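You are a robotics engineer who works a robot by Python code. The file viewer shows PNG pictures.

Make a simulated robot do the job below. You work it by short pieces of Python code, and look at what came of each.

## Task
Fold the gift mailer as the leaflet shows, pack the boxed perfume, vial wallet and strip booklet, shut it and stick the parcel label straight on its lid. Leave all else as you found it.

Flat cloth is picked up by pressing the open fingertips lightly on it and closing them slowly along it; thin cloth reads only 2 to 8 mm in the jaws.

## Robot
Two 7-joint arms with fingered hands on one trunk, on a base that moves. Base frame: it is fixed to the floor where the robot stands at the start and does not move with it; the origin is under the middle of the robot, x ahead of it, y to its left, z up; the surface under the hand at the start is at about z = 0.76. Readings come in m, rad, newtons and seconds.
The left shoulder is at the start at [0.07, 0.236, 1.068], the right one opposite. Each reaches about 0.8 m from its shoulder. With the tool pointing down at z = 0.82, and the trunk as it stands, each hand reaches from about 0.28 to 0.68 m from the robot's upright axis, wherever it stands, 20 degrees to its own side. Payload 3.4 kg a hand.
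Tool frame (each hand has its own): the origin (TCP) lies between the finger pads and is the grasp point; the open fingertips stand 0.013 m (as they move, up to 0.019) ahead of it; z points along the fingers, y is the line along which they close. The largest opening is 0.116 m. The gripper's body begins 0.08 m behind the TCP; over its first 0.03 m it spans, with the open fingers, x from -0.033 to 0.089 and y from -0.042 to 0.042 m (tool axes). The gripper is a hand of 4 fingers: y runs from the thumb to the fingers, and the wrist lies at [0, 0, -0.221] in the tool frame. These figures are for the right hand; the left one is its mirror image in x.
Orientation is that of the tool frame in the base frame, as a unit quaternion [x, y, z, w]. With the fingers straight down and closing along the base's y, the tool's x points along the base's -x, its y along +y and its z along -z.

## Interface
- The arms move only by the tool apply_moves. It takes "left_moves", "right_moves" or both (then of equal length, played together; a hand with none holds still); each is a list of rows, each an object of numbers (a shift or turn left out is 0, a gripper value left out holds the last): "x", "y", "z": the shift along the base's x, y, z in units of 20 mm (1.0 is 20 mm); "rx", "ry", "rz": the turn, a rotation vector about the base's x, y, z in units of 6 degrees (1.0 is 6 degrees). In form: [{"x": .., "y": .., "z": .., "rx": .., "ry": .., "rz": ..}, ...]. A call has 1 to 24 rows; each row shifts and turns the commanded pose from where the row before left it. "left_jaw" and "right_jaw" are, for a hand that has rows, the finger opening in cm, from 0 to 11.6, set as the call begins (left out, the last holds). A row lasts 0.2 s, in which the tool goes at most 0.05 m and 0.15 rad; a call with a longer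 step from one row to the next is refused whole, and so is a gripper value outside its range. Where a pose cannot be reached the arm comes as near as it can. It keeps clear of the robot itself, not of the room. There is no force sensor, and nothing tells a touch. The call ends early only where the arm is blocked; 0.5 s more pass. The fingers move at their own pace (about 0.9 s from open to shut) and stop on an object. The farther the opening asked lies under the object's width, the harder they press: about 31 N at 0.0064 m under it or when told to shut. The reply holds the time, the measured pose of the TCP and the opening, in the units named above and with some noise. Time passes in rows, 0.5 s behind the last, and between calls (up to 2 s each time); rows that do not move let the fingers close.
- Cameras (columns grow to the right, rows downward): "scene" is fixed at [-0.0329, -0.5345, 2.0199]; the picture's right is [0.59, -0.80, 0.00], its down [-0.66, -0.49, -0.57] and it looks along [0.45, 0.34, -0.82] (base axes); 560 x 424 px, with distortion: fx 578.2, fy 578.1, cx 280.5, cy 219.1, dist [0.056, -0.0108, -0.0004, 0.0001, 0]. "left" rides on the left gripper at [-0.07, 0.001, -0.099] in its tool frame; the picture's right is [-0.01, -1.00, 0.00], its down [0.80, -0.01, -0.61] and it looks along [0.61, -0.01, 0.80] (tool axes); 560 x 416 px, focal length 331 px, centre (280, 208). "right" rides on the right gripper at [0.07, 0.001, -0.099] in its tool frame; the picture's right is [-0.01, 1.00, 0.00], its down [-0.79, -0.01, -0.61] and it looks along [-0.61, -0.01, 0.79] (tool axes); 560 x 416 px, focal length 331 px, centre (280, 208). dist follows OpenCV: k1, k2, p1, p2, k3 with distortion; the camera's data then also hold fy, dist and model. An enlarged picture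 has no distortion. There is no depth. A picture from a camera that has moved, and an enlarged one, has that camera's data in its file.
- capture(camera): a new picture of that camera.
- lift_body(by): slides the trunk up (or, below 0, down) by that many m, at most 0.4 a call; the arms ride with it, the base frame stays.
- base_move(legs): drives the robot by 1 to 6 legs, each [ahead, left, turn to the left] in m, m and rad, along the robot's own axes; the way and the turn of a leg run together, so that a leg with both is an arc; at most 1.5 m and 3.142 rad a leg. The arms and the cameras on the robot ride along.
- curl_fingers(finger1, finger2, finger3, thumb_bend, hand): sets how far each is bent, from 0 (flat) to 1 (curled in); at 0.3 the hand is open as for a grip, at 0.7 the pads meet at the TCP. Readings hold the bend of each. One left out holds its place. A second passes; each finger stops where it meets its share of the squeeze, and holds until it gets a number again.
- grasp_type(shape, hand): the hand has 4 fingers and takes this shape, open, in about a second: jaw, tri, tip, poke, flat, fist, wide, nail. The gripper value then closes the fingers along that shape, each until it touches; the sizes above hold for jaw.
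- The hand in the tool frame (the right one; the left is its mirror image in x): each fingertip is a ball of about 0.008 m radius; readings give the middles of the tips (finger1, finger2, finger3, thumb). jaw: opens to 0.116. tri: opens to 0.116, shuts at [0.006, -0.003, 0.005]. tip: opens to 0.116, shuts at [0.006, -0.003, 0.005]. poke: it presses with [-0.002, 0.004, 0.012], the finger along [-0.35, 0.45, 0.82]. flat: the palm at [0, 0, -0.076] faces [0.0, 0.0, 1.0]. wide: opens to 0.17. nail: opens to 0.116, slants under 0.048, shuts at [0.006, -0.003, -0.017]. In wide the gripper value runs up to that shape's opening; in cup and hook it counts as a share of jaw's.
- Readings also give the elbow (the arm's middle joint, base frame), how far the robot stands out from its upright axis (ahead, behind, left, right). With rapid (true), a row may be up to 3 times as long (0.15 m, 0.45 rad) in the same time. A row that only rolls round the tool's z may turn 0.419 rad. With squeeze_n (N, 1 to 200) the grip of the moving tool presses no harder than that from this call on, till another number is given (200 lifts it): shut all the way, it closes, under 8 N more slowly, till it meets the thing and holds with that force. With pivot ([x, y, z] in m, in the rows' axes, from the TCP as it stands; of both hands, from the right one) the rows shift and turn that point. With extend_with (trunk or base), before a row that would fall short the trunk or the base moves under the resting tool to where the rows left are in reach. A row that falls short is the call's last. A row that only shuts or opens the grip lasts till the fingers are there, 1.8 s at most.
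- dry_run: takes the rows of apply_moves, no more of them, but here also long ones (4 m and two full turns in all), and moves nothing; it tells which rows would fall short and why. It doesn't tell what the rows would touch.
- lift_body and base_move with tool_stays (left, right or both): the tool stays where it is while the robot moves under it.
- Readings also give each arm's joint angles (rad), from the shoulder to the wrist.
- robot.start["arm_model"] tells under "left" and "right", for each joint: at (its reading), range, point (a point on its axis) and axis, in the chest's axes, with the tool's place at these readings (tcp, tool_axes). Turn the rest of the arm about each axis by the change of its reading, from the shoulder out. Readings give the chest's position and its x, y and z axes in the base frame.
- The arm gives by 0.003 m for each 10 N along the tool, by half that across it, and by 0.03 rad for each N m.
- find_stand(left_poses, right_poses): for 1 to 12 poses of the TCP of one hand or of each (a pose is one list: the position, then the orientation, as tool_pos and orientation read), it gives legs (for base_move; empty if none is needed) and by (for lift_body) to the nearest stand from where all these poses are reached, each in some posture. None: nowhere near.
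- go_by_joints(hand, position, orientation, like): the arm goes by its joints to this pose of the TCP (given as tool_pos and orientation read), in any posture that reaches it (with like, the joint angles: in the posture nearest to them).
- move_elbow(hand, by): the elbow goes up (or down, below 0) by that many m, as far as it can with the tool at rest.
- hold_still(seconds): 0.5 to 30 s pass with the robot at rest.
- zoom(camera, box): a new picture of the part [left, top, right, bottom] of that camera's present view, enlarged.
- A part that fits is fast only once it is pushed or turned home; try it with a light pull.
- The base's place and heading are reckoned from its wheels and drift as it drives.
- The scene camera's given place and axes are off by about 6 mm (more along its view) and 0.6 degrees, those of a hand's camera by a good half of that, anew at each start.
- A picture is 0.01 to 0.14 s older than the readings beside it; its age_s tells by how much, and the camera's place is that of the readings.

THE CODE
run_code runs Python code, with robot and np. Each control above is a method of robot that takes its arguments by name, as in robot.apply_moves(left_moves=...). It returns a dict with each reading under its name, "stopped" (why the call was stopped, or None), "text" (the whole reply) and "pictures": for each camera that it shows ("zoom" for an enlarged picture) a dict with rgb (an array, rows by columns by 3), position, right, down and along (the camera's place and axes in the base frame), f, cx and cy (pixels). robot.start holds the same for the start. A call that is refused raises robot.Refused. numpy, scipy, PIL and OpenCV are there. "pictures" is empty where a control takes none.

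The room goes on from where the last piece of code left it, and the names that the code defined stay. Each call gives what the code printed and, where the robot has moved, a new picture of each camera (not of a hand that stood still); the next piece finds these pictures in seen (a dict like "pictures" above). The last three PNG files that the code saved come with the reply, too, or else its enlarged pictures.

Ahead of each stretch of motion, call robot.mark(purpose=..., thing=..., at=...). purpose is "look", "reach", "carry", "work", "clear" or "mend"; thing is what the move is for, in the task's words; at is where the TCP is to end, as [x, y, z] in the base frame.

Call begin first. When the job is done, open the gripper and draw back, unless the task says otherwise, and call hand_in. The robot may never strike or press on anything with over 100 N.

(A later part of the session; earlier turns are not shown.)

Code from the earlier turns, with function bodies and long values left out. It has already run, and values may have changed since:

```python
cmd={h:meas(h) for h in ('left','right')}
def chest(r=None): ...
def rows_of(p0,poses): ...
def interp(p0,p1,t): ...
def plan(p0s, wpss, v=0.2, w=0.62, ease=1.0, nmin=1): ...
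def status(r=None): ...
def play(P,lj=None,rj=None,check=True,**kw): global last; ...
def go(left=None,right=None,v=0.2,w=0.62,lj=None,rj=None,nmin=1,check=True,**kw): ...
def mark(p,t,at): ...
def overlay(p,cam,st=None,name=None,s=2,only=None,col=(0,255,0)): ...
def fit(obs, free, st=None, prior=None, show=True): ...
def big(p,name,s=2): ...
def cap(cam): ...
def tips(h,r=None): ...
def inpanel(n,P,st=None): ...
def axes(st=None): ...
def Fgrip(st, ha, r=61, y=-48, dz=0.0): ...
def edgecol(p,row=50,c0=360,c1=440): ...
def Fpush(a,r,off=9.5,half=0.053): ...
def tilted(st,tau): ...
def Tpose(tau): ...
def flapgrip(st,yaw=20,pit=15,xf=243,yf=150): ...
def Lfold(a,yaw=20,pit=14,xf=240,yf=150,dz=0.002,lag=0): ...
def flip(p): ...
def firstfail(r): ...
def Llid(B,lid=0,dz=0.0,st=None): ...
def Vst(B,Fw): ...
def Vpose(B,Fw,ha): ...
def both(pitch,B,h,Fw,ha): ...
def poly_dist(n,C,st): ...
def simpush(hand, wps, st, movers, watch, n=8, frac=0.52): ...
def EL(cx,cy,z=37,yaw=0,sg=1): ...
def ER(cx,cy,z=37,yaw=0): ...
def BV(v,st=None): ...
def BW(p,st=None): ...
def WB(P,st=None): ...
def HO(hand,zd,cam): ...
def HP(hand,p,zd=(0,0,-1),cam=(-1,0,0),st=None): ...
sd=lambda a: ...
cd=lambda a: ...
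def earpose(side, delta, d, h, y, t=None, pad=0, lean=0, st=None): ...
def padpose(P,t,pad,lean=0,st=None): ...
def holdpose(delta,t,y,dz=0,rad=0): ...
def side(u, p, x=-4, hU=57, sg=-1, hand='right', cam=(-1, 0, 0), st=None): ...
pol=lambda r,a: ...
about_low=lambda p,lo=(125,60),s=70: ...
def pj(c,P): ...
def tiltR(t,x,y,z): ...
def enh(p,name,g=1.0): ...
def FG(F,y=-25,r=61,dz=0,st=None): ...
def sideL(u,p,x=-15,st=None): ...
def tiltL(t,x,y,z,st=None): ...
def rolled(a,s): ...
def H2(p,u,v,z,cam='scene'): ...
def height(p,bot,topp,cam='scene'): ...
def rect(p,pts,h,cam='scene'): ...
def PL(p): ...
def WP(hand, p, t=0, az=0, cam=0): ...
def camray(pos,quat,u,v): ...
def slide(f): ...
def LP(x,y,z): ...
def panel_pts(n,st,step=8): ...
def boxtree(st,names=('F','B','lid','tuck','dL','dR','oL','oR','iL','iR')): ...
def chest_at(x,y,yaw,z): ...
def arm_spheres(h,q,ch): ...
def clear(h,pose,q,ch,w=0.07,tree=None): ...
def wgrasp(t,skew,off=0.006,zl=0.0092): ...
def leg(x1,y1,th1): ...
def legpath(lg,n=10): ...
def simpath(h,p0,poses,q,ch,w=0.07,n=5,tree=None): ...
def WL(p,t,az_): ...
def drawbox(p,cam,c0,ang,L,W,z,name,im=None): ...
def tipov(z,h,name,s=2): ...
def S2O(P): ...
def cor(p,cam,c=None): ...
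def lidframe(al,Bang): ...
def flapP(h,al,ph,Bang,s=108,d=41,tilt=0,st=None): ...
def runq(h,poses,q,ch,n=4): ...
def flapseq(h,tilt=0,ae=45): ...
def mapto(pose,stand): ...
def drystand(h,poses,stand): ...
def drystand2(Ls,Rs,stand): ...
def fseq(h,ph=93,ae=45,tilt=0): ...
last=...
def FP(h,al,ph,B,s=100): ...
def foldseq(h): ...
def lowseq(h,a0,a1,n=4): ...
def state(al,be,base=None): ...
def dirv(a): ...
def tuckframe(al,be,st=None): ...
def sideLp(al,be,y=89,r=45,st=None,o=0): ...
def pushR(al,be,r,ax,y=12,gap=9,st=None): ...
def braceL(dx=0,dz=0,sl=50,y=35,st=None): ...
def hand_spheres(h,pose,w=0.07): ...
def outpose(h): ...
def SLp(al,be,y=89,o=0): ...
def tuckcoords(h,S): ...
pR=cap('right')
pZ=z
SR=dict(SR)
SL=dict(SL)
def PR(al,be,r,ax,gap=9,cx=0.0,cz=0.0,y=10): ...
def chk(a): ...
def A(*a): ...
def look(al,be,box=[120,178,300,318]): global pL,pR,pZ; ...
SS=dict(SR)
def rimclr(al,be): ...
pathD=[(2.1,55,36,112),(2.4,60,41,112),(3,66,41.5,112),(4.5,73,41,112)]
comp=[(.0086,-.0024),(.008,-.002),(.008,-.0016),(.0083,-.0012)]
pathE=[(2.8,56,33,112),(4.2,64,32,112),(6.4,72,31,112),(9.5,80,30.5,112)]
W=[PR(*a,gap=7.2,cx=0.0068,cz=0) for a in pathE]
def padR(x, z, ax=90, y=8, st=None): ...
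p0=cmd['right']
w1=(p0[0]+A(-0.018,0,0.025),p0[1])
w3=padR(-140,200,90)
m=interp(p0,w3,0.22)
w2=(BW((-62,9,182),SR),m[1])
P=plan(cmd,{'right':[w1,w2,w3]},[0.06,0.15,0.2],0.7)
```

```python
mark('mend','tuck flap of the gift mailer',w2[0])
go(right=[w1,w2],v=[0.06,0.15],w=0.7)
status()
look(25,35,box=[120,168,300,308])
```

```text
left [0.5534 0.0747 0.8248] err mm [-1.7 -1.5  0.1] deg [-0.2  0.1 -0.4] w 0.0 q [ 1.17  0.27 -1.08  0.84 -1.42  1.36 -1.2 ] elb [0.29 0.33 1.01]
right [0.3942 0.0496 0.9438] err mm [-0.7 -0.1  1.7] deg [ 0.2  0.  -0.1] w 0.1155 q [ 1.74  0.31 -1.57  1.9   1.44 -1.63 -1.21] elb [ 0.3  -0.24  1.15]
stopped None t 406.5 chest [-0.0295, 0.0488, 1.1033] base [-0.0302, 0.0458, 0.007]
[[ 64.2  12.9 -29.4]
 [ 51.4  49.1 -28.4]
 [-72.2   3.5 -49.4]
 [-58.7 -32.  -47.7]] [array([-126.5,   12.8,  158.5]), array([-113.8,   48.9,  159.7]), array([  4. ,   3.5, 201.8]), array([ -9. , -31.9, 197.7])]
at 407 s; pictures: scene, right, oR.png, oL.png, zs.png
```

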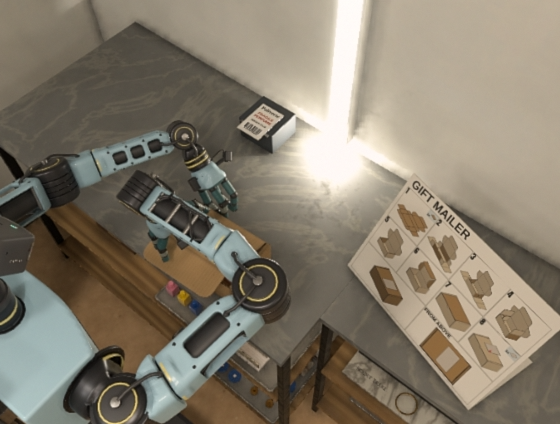

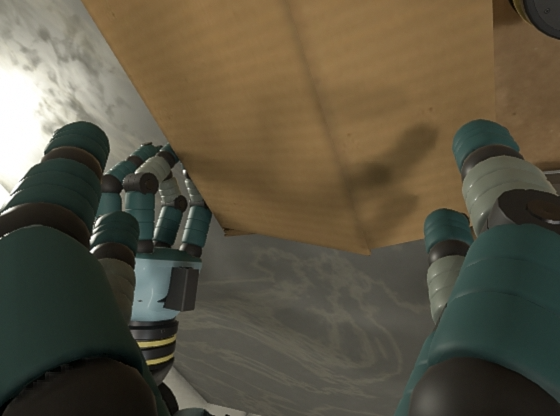

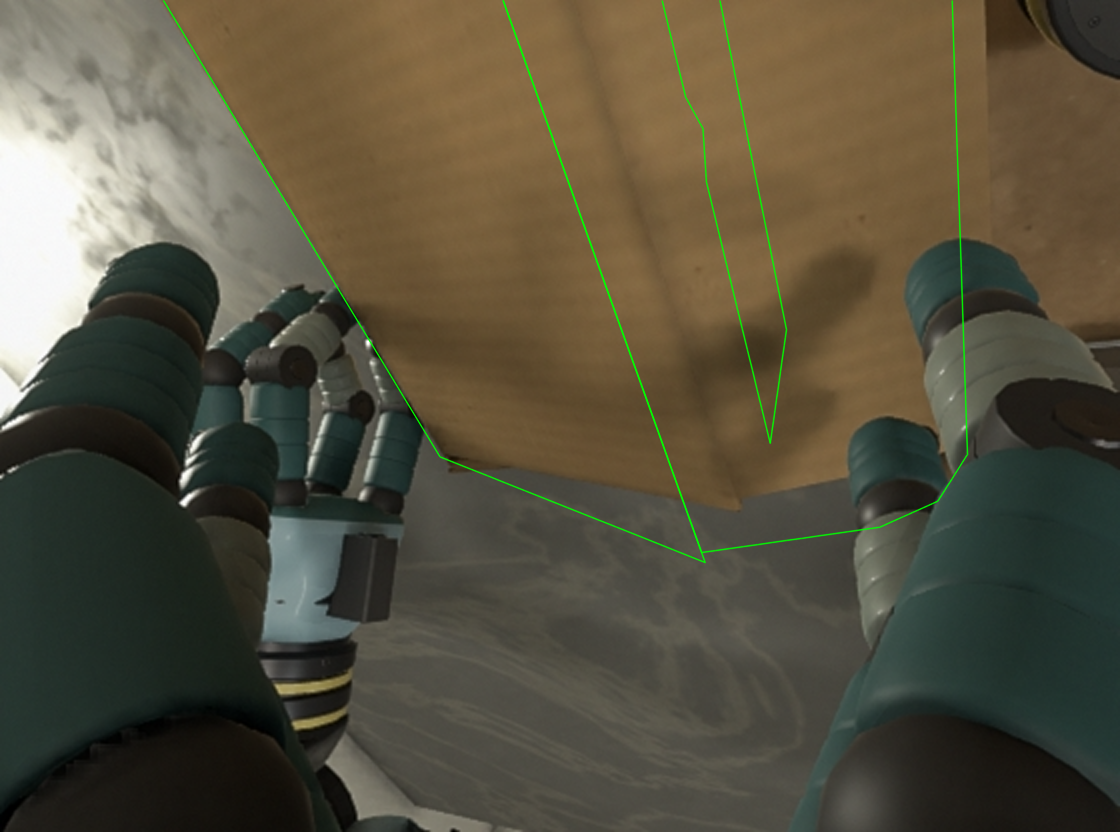

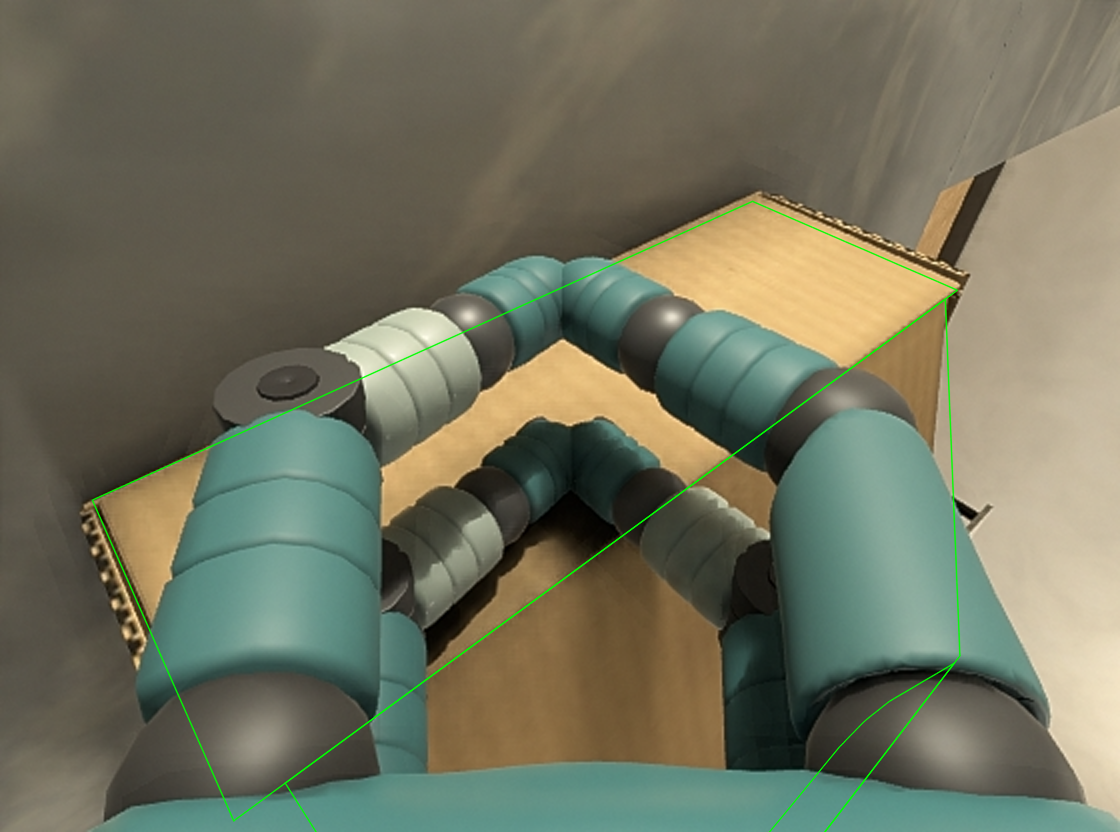

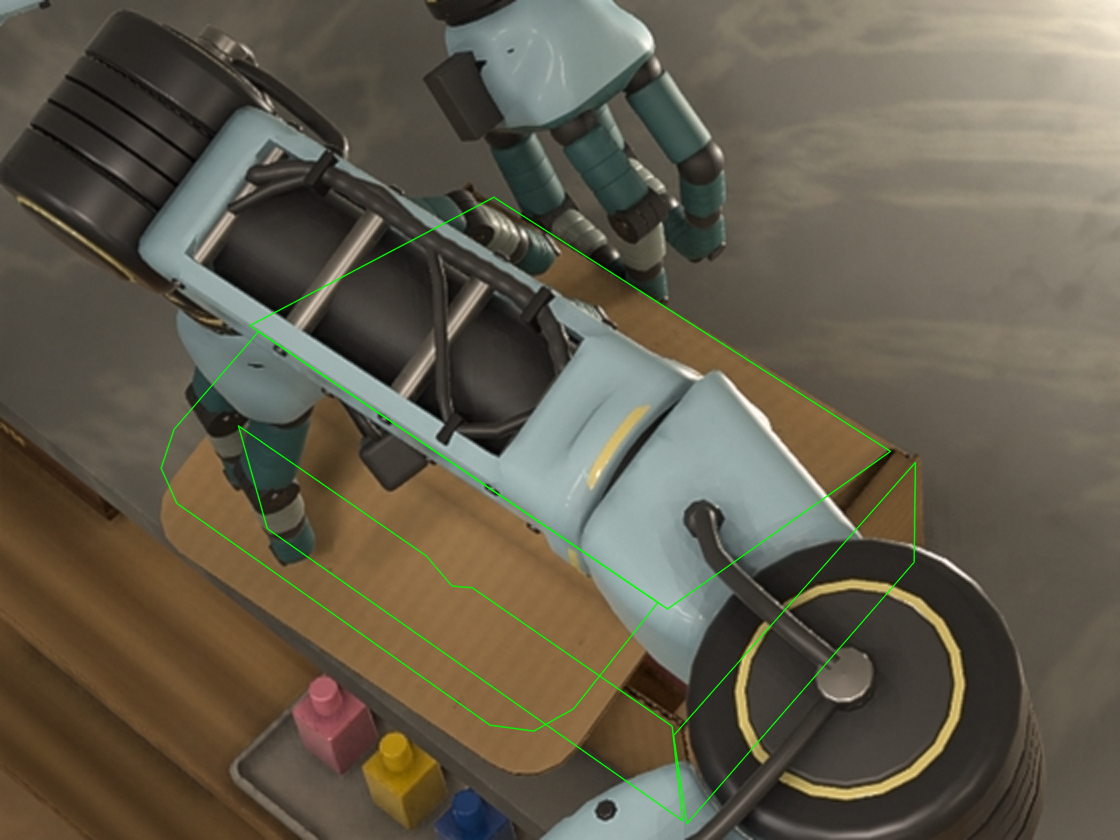

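```python
obsR=[(740,510,'lid',301,105.4),(270,178,'lid',154.1,-105.4,154.1,105.4),(585,50,'lid',301,-105.4,301,105.4),(680,340,'lid',301,-105.4,301,105.4),(840,479,'tuck',301,100.8,351,100.8),(988,150,'tuck',373.4,-79,373.4,79),(600,482,'lid',154.1,105.4,301,105.4),(443,456,'lid',154.1,105.4)]
s1=fit([(pR,'right',2,obsR)],['x','y','yaw','lid','tuck'],state(18,35,SR),prior={'x':.003,'y':.003,'yaw':1})
print('alpha',180-s1['B']-s1['lid'])
obsS=[(215,582,'tuck',373.4,-79,373.4,79),(460,747,'tuck',373.4,-79,373.4,79),(190,455,'tuck',301,100.8,351,100.8),(620,690,'tuck',301,-100.8,351,-100.8),(893,451,'lid',154.1,-105.4),(720,337,'lid',154.1,-105.4,154.1,105.4)]
s2=fit([(pZ,'scene',2,obsS)],['x','y','lid','tuck'],state(18,35,SS),prior={'x':.002,'y':.003})
print('alpha',180-s2['B']-s2['lid'])
overlay(pR,'right',s1,'oR.png',only=['lid','tuck','F'])
overlay(pZ,'scene',s2,'zs.png',only=['lid','tuck','F','oR'])
```

```text
{'x': (0.4572, 0.0009), 'y': (0.0392, 0.0013), 'yaw': (1.9, 0.5), 'lid': (72.4, 0.7), 'tuck': (27.5, 3.3)}
res mm [0.4 0.2 0.4 0.7 0.3 0.4 0.7 0.3]
alpha 17.32709549870893
{'x': (0.4536, 0.0009), 'y': (0.0375, 0.001), 'lid': (75.0, 2.1), 'tuck': (22.5, 11.3)}
res mm [1.4 1.6 0.1 0.3 0.4 0.7]
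alpha 14.728582415657698
at 407 s; pictures: oR.png, zs.png
```

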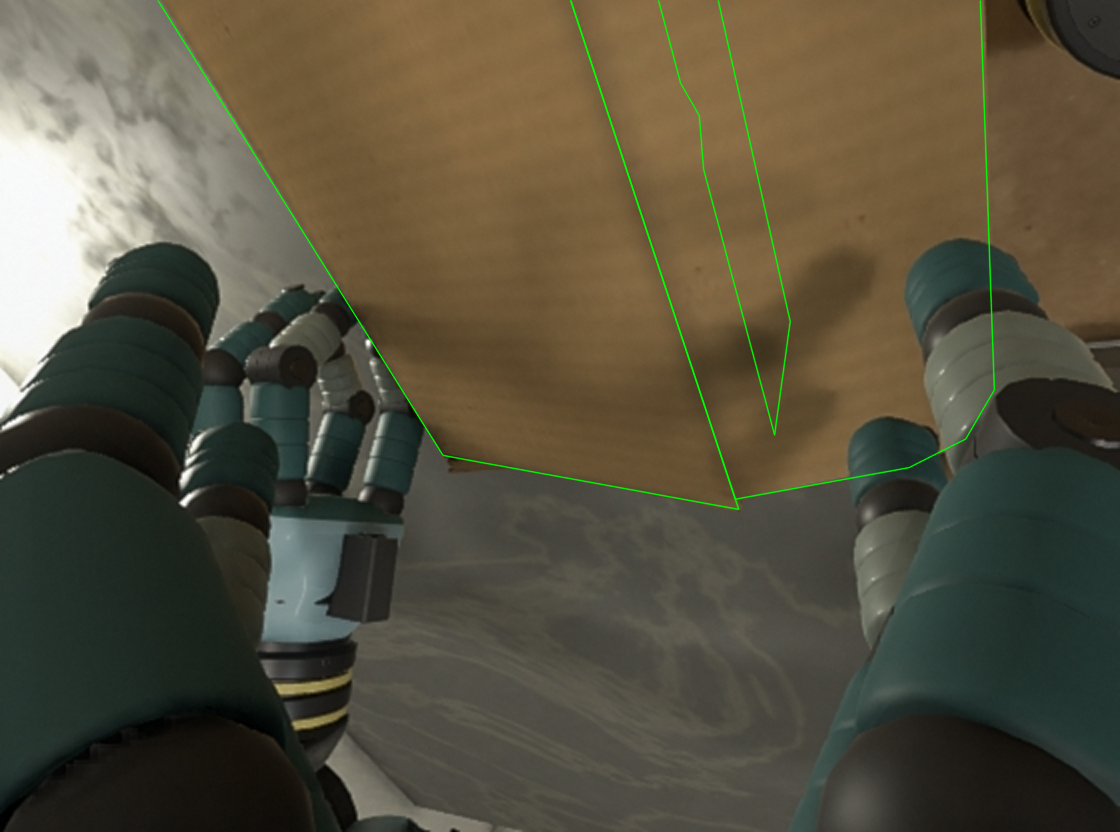

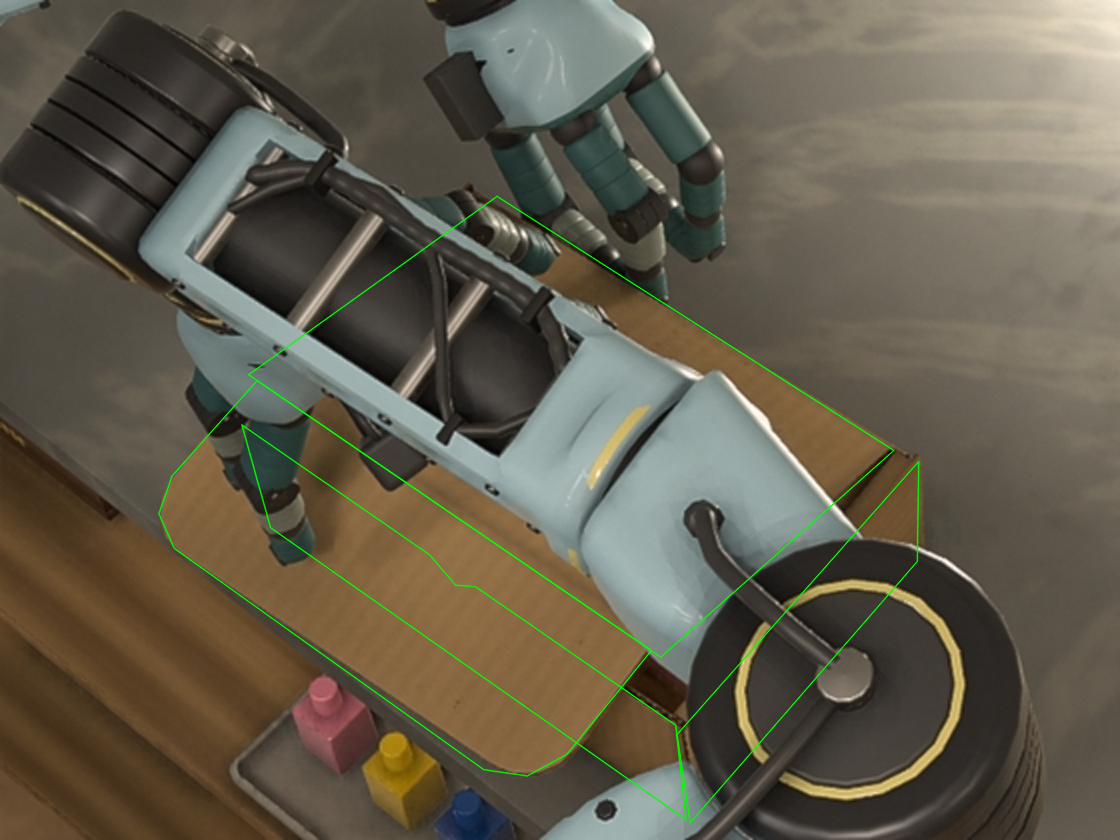

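```python
SR.update(x=.457,y=.040,yaw=1.3); SS.update(x=.453,y=.038,yaw=1.2)
def edge(al,be): T,t,no=tuckframe(al,be,SR); return (T+72.4*t)[[0,2]]
print(edge(17.3,28))
W=[padR(-150,150,90,y=5),padR(-151,100,90,y=5)]
P=plan(cmd,{'right':W},[0.2,0.1],0.7)
for p in P['right']:
    print([WB(p[0]+p[1]@A(sx*.019,sy*.06,.005),SR)[[0,2]].round(0).tolist() for sx in(1,-1) for sy in (1,-1)])
mark('mend','tuck flap of the gift mailer',W[-1][0])
play(P,rj=9.0)
status()
look(17.3,28,box=[110,168,290,308])
```

```text
[-136.4278  109.2221]
[[-126.0, 157.0], [-22.0, 192.0], [-111.0, 160.0], [-6.0, 194.0]]
[[-137.0, 156.0], [-39.0, 187.0], [-117.0, 159.0], [-19.0, 189.0]]
[[-146.0, 155.0], [-56.0, 182.0], [-122.0, 158.0], [-33.0, 185.0]]
[[-155.0, 154.0], [-75.0, 177.0], [-127.0, 157.0], [-47.0, 180.0]]
[[-162.0, 154.0], [-94.0, 172.0], [-132.0, 157.0], [-63.0, 175.0]]
[[-169.0, 153.0], [-113.0, 167.0], [-136.0, 156.0], [-79.0, 169.0]]
[[-175.0, 152.0], [-132.0, 162.0], [-139.0, 154.0], [-97.0, 164.0]]
[[-180.0, 151.0], [-152.0, 158.0], [-143.0, 153.0], [-115.0, 159.0]]
[[-184.0, 151.0], [-171.0, 153.0], [-147.0, 152.0], [-134.0, 154.0]]
[[-188.0, 147.0], [-188.0, 147.0], [-150.0, 147.0], [-150.0, 147.0]]
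[[-188.0, 128.0], [-188.0, 128.0], [-150.0, 128.0], [-150.0, 128.0]]
[[-189.0, 109.0], [-189.0, 109.0], [-151.0, 109.0], [-151.0, 109.0]]
[[-189.0, 100.0], [-189.0, 100.0], [-151.0, 100.0], [-151.0, 100.0]]
left [0.5534 0.0747 0.8247] err mm [-1.7 -1.5  0. ] deg [-0.2  0.1 -0.4] w 0.0 q [ 1.17  0.27 -1.09  0.84 -1.42  1.36 -1.2 ] elb [0.29 0.33 1.01]
right [0.2844 0.0417 0.8646] err mm [-2.5  0.6 -0.5] deg [ 0.2  0.  -0.3] w 0.091 q [ 1.55  0.39 -1.61  2.12  1.52 -1.54  0.15] elb [ 0.3  -0.26  1.1 ]
stopped None t 409.6 chest [-0.0296, 0.0488, 1.1039] base [-0.0302, 0.0458, 0.007]
[[128.2  59.4  -0.7]
 [ 90.3  59.3   5.7]
 [ 91.1 -47.5   6.4]
 [128.6 -47.2  -0.7]] [array([-191.2,   59.2,   99.4]), array([-152.9,   59.1,  100.2]), array([-153.6,  -47.4,   99.2]), array([-191.6,  -47.1,   99.3])]
at 410 s; pictures: scene, right, oR.png, oL.png, zs.png
```

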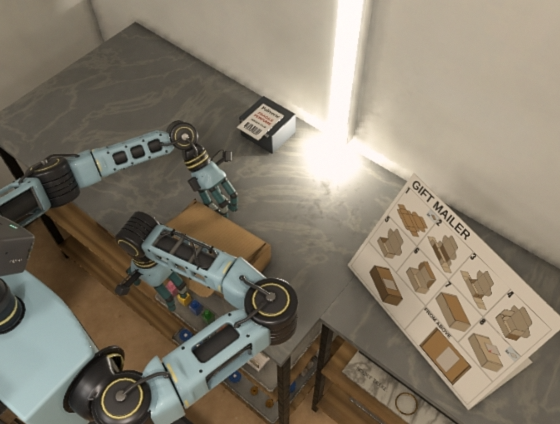

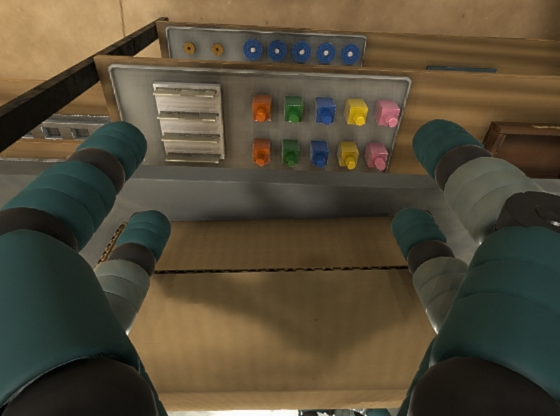

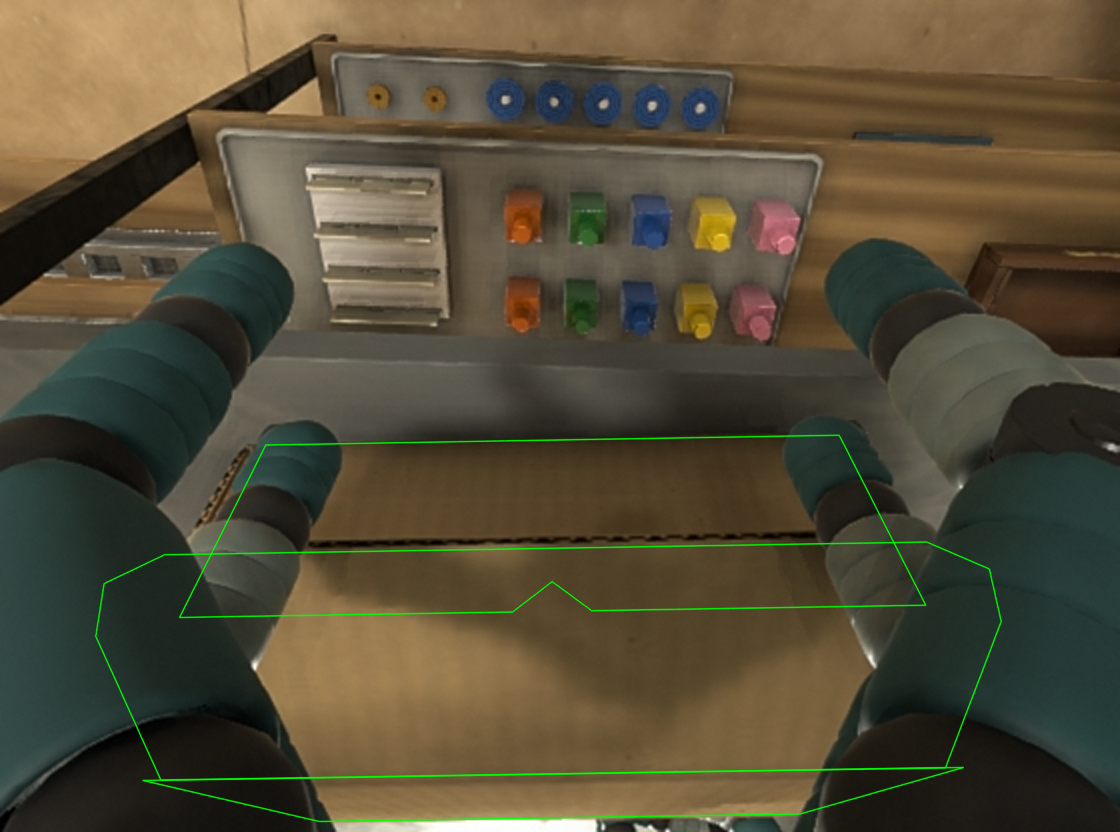

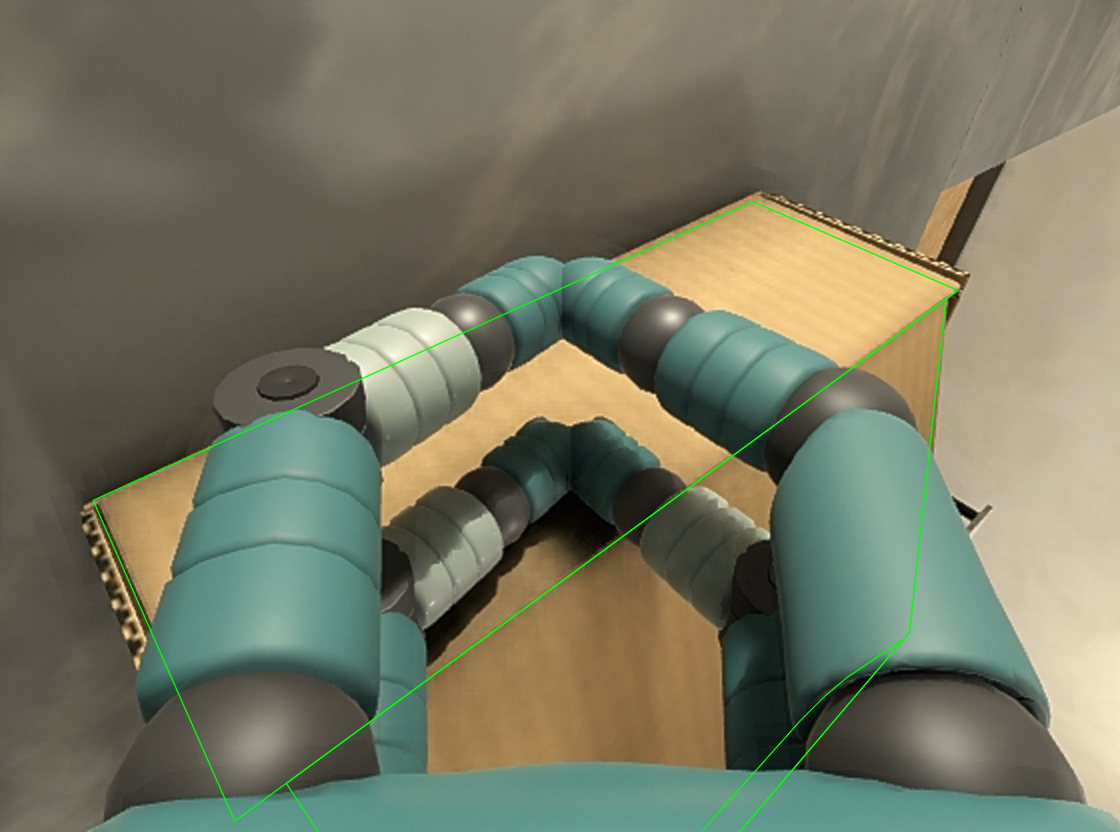

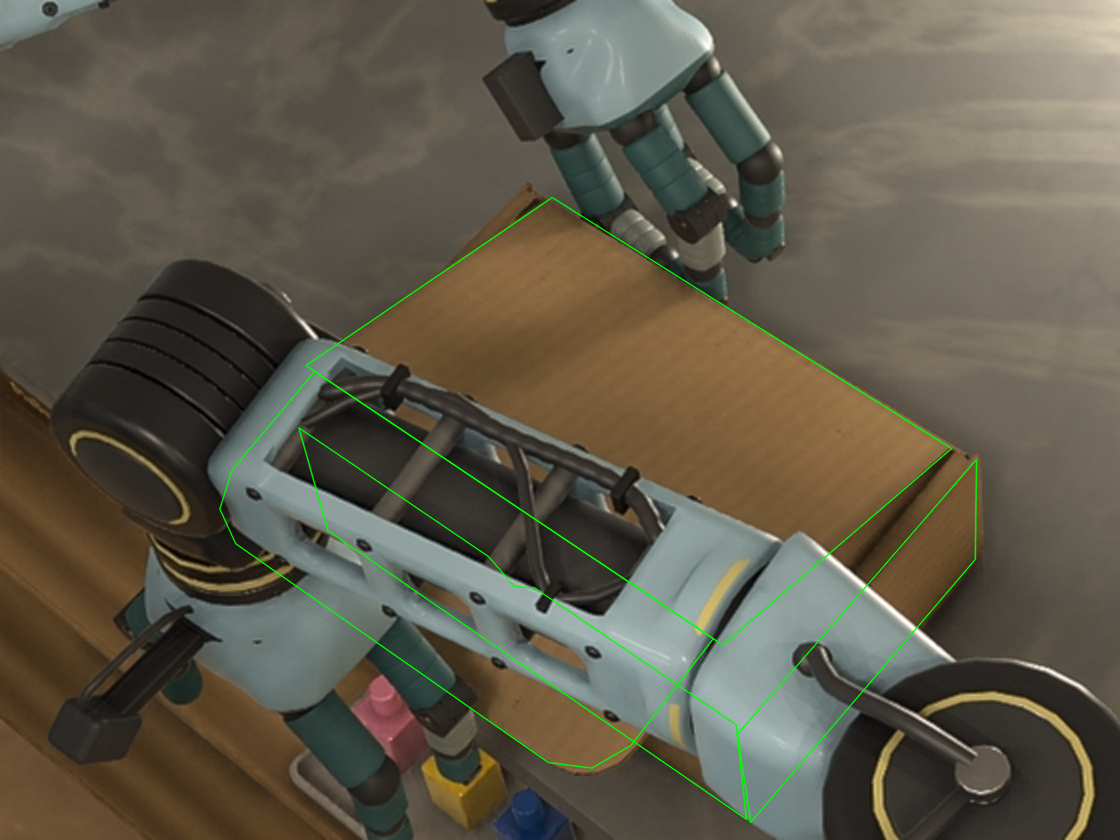

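```python
def PE(al,be,ax=90,dz=9,cx=2.5):
    e=edge(al,be); return padR(e[0]-9+cx,e[1]-dz,ax,y=5)
pathF=[(17.3,28),(20,40),(24.3,55),(29.5,72),(32,80)]
for a in pathF: print(a,edge(*a))
W=[PE(*a) for a in pathF]
mark('work','tuck flap of the gift mailer',W[-1][0])
go(right=W,v=0.04,w=0.2)
status()
look(32,80,box=[110,168,290,308])
```

```text
(17.3, 28) [-136.4278  109.2221]
(20, 40) [-131.1129  104.4426]
(24.3, 55) [-121.188   102.4225]
(29.5, 72) [-106.3002  102.3262]
(32, 80) [-98.0983 102.9284]
left [0.5538 0.0748 0.825 ] err mm [-1.3 -1.4  0.3] deg [-0.4  0.1 -0.4] w 0.0 q [ 1.17  0.27 -1.08  0.84 -1.42  1.36 -1.19] elb [0.29 0.33 1.01]
right [0.3307 0.0413 0.8586] err mm [-2.6 -0.9 -0.4] deg [0.2 0.  0.2] w 0.0903 q [ 1.56  0.38 -1.63  1.96  1.54 -1.52 -0.01] elb [ 0.3  -0.26  1.09]
stopped None t 411.7 chest [-0.0287, 0.0476, 1.1015] base [-0.0302, 0.0458, 0.007]
[[111.1  57.8 -28.8]
 [ 85.   57.   -1.4]
 [ 85.4 -48.8  -0.1]
 [110.8 -48.8 -28.4]] [array([-145.3,   57.6,   93.4]), array([-107.6,   56.8,   94.5]), array([-106.9,  -48.7,   93.2]), array([-144.9,  -48.7,   93.3])]
at 412 s; pictures: scene, right, oR.png, oL.png, zs.png
```

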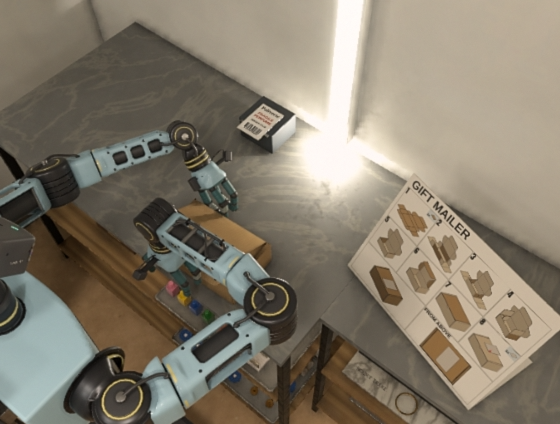

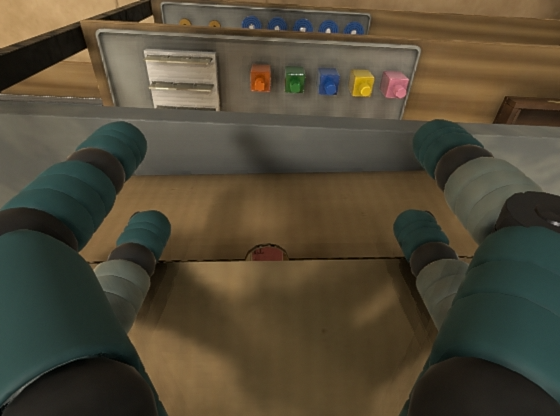

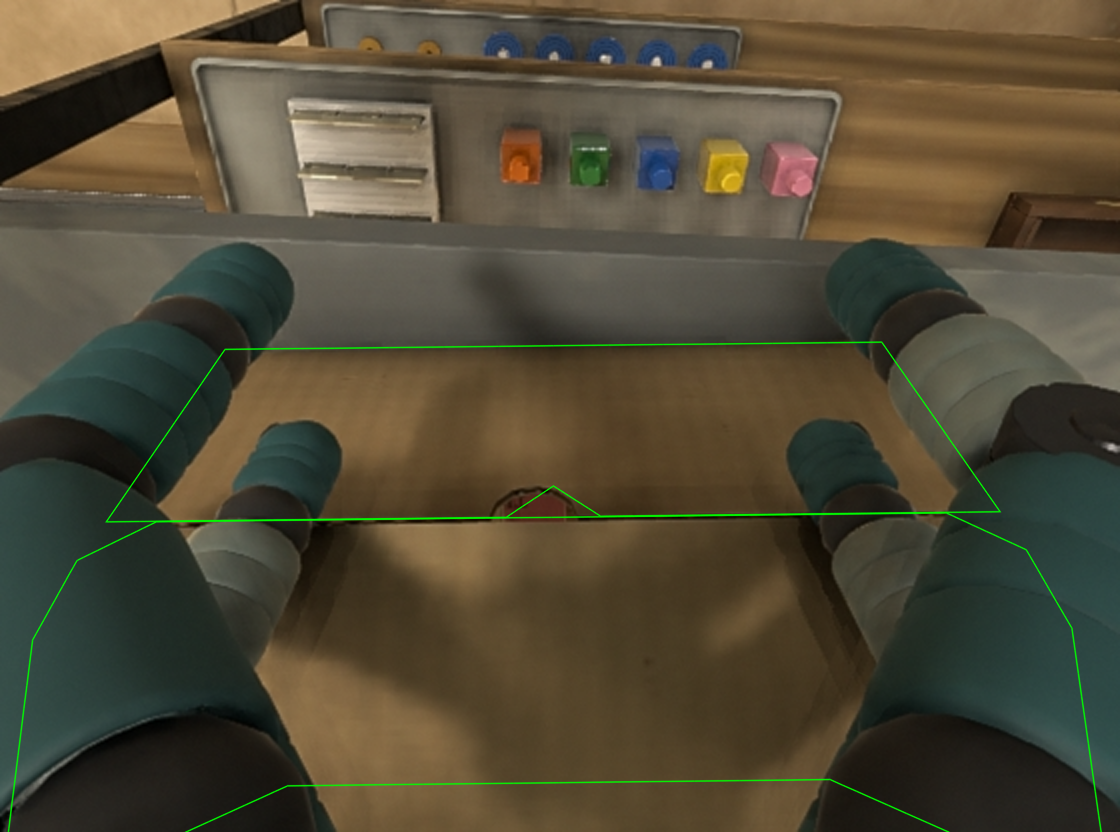

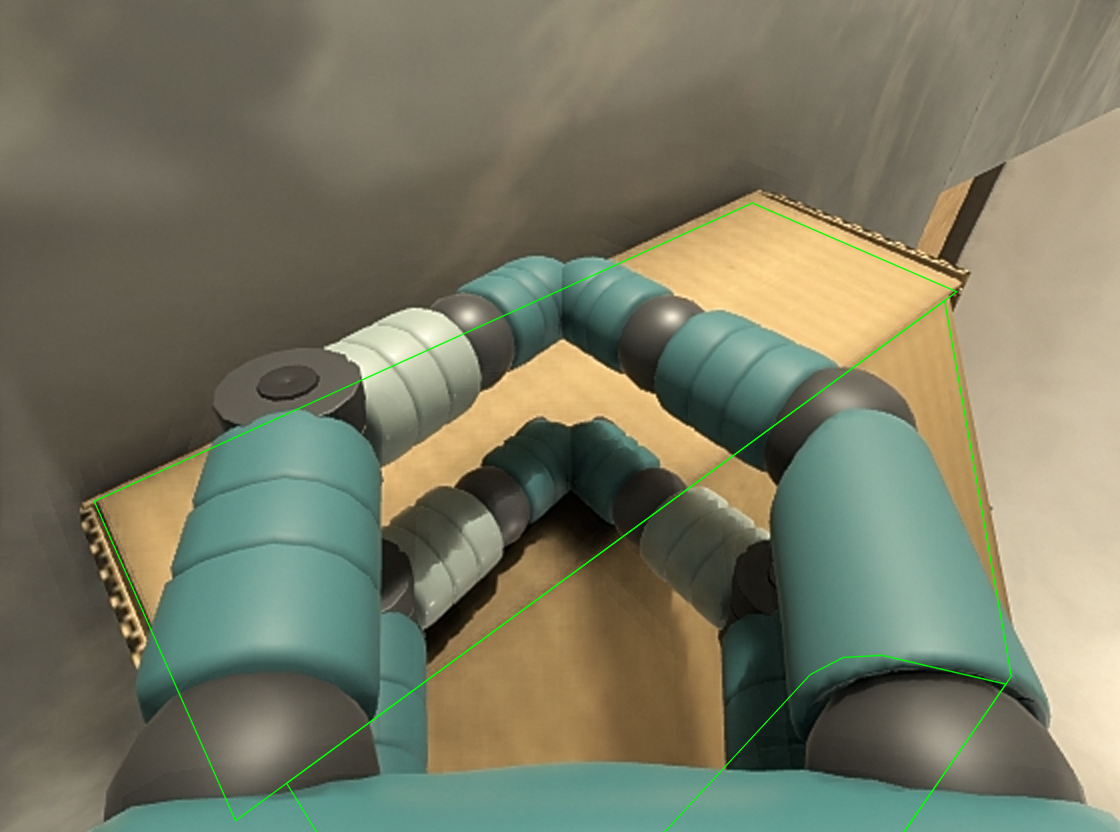

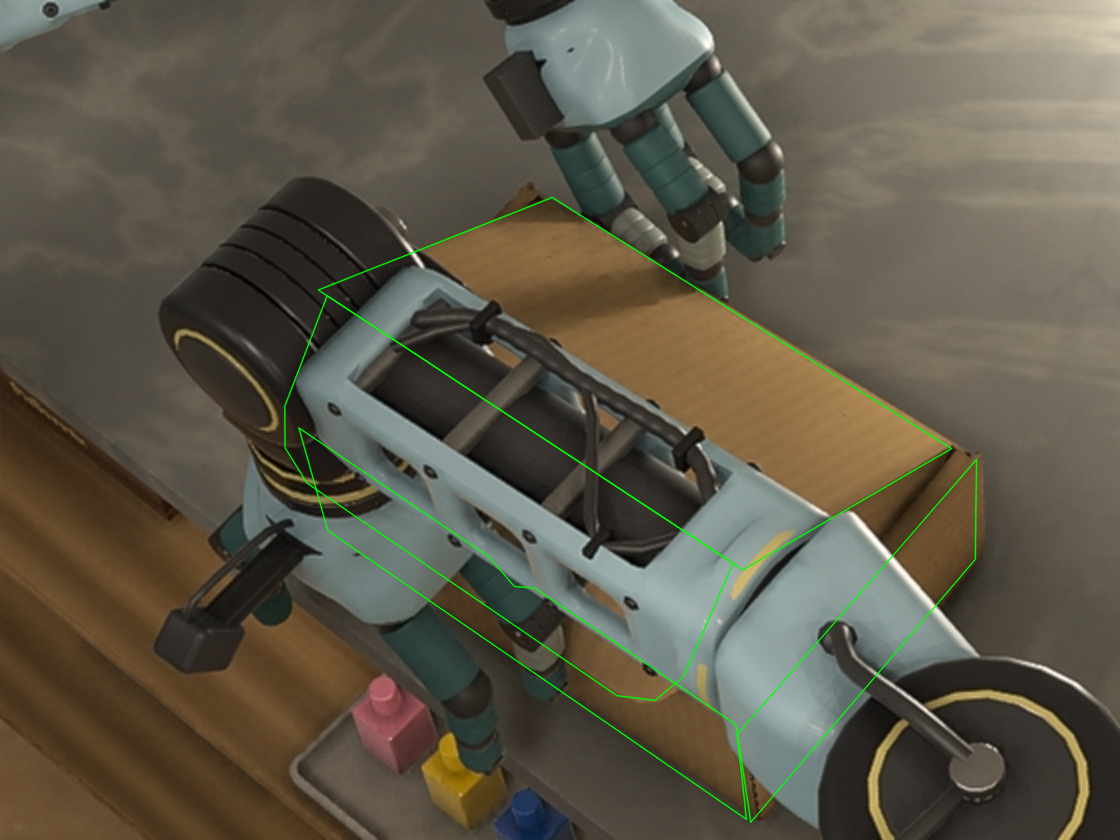

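```python
pathG=[(35.5,92),(39,105),(42,117)]
W=[PE(*a) for a in pathG]
mark('work','tuck flap of the gift mailer',W[-1][0])
go(right=W,v=0.05,w=0.2)
status()
look(42,117,box=[110,168,290,308])
```

```text
left [0.5538 0.0748 0.8249] err mm [-1.3 -1.4  0.2] deg [-0.4  0.1 -0.4] w 0.0 q [ 1.17  0.27 -1.08  0.84 -1.42  1.36 -1.19] elb [0.29 0.33 1.01]
right [0.3777 0.0441 0.8623] err mm [-0.7  0.9 -1. ] deg [0.2 0.  0.1] w 0.0906 q [ 1.56  0.35 -1.61  1.78  1.55 -1.53 -0.16] elb [ 0.31 -0.26  1.09]
stopped None t 413.4 chest [-0.0284, 0.0477, 1.1015] base [-0.0302, 0.0458, 0.007]
[[ 93.9  59.6 -41. ]
 [ 83.5  58.6  -4.1]
 [ 84.  -47.1  -3.9]
 [ 93.8 -47.  -40.7]] [array([-98.2,  59.4,  97.1]), array([-60. ,  58.4,  97.5]), array([-59.9, -47. ,  96.9]), array([-97.9, -46.9,  97. ])]
at 413 s; pictures: scene, right, oR.png, oL.png, zs.png
```

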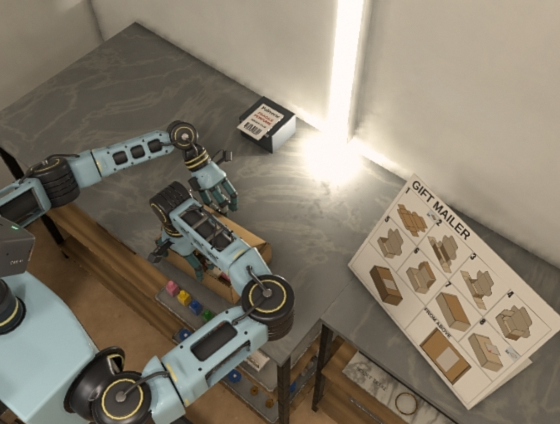

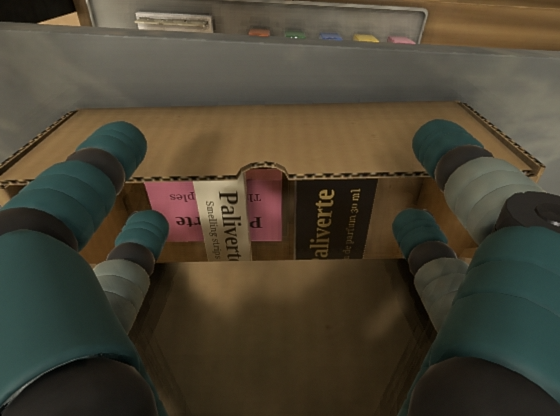

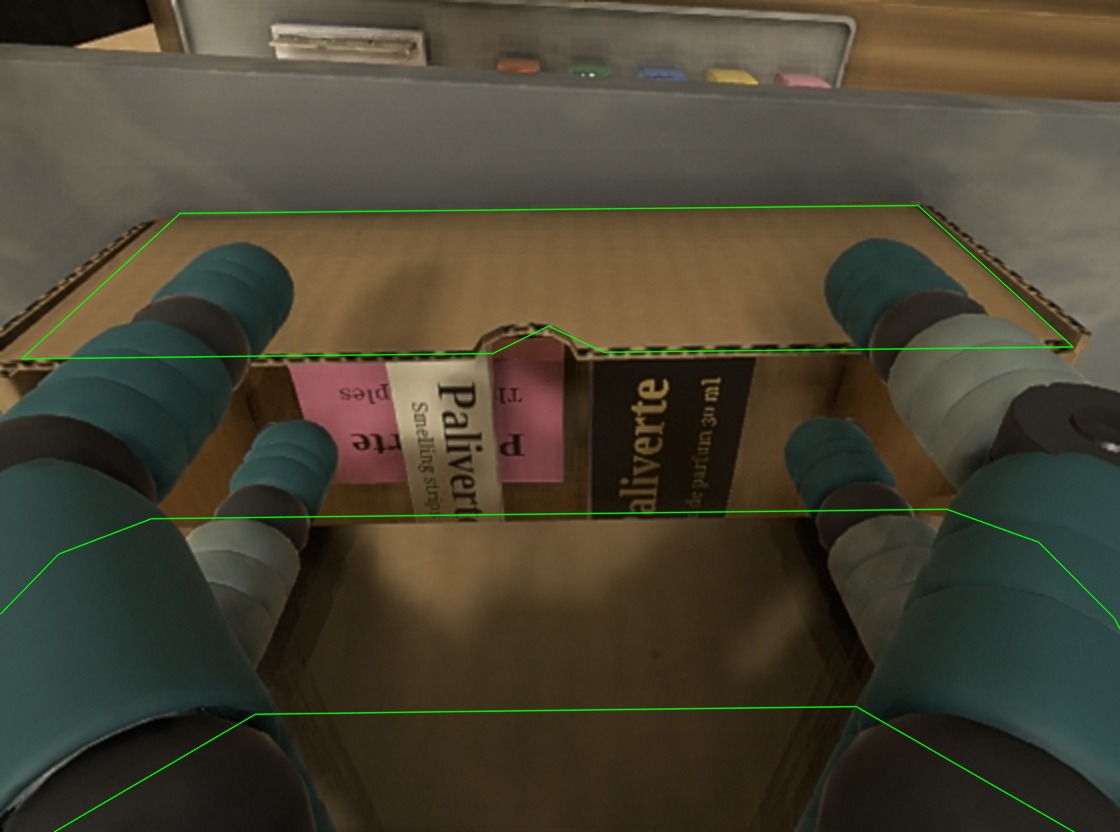

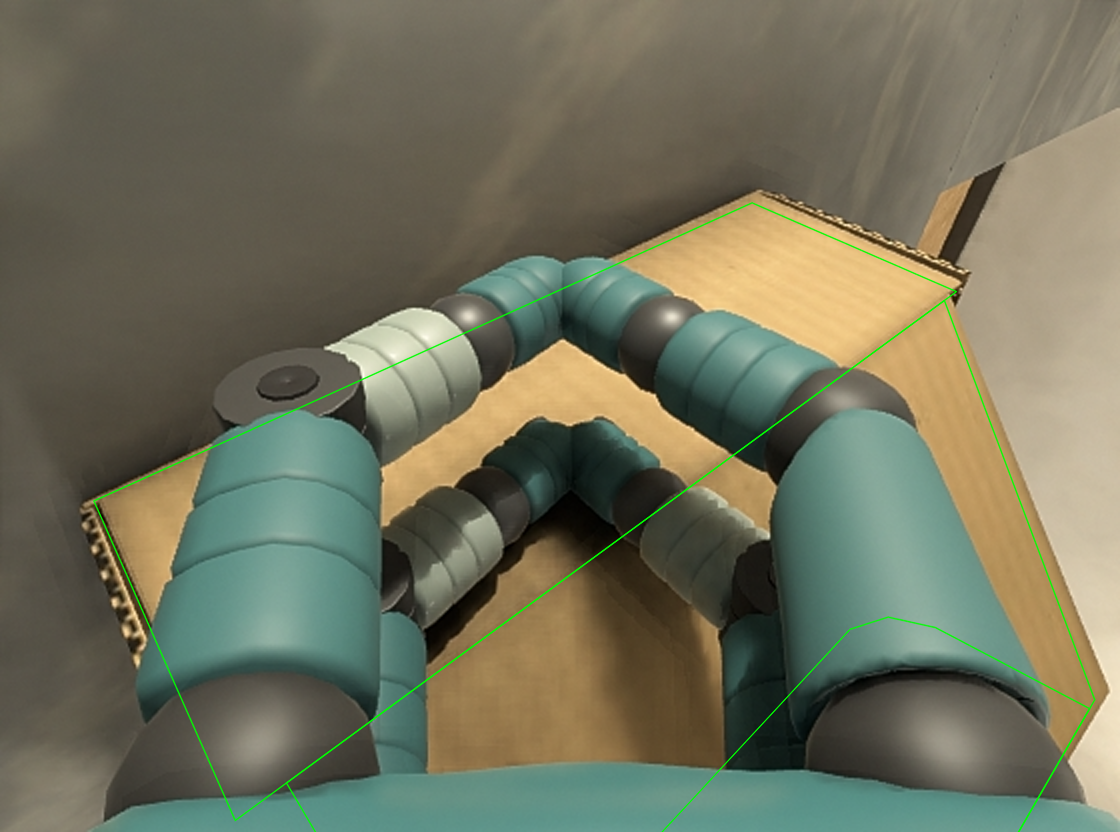

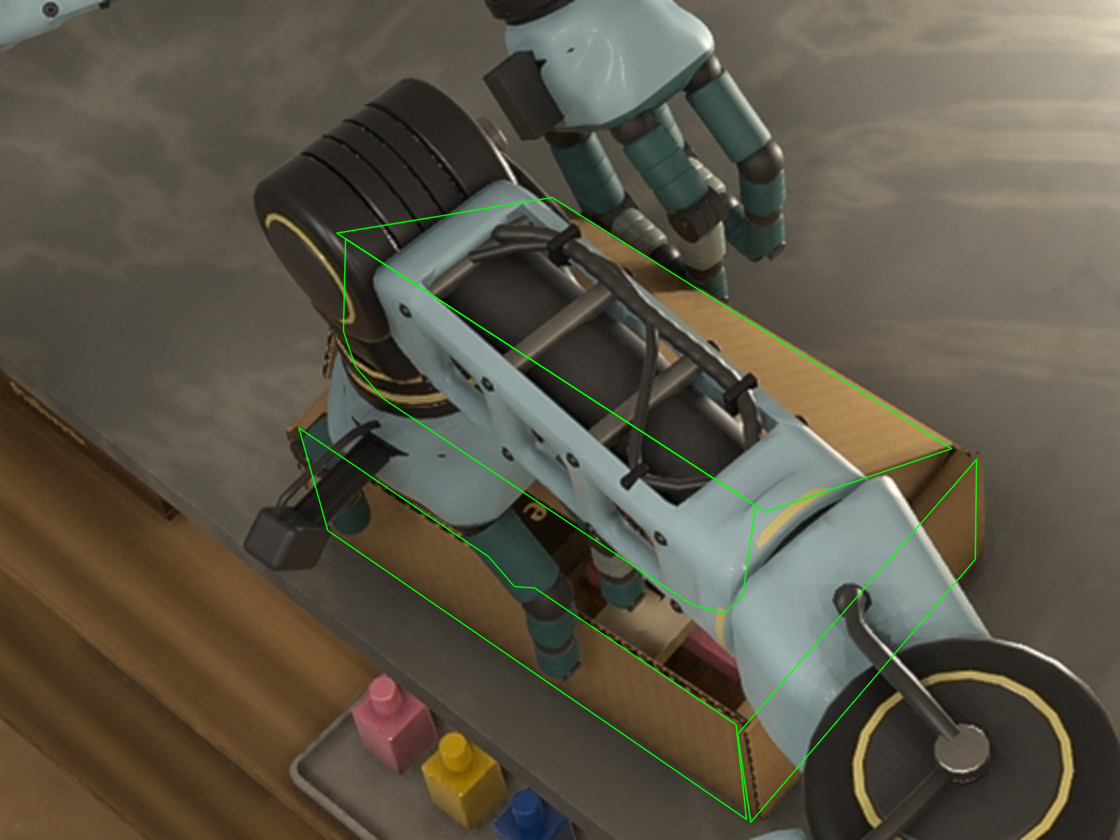

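```python
SR.update(y=.036,x=.4575)
pathH=[(42.5,102),(42.5,86),(42.5,72),(42.5,60),(42.5,52)]
W=[PE(*a,cx=1) for a in pathH]
W=[padR(edge(*a)[0]-9+1,edge(*a)[1]-9,90,y=8) for a in pathH]
mark('work','tuck flap of the gift mailer',W[-1][0])
go(right=W,v=0.08,w=0.2)
status()
look(42.5,65,box=[110,168,290,308])
```

```text
left [0.5533 0.0747 0.8247] err mm [-1.8 -1.5  0. ] deg [-0.4  0.1 -0.4] w 0.0 q [ 1.17  0.27 -1.08  0.84 -1.42  1.36 -1.2 ] elb [0.29 0.33 1.01]
right [0.3239 0.042  0.9209] err mm [-1.6  1.  -1.3] deg [ 0.2 -0.3 -0.2] w 0.0907 q [ 1.65  0.39 -1.51  1.98  1.67 -1.62  0.02] elb [ 0.3  -0.26  1.13]
stopped None t 415.2 chest [-0.0299, 0.0476, 1.1027] base [-0.0302, 0.0458, 0.007]
[[118.4  62.8 -24.9]
 [ 82.8  61.7 -10.8]
 [ 83.3 -44.  -10.4]
 [118.6 -43.8 -24.9]] [array([-152.2,   62.6,  155.5]), array([-114. ,   61.5,  156.2]), array([-114.3,  -43.9,  155.6]), array([-152.3,  -43.7,  155.5])]
at 415 s; pictures: scene, right, oR.png, oL.png, zs.png
```

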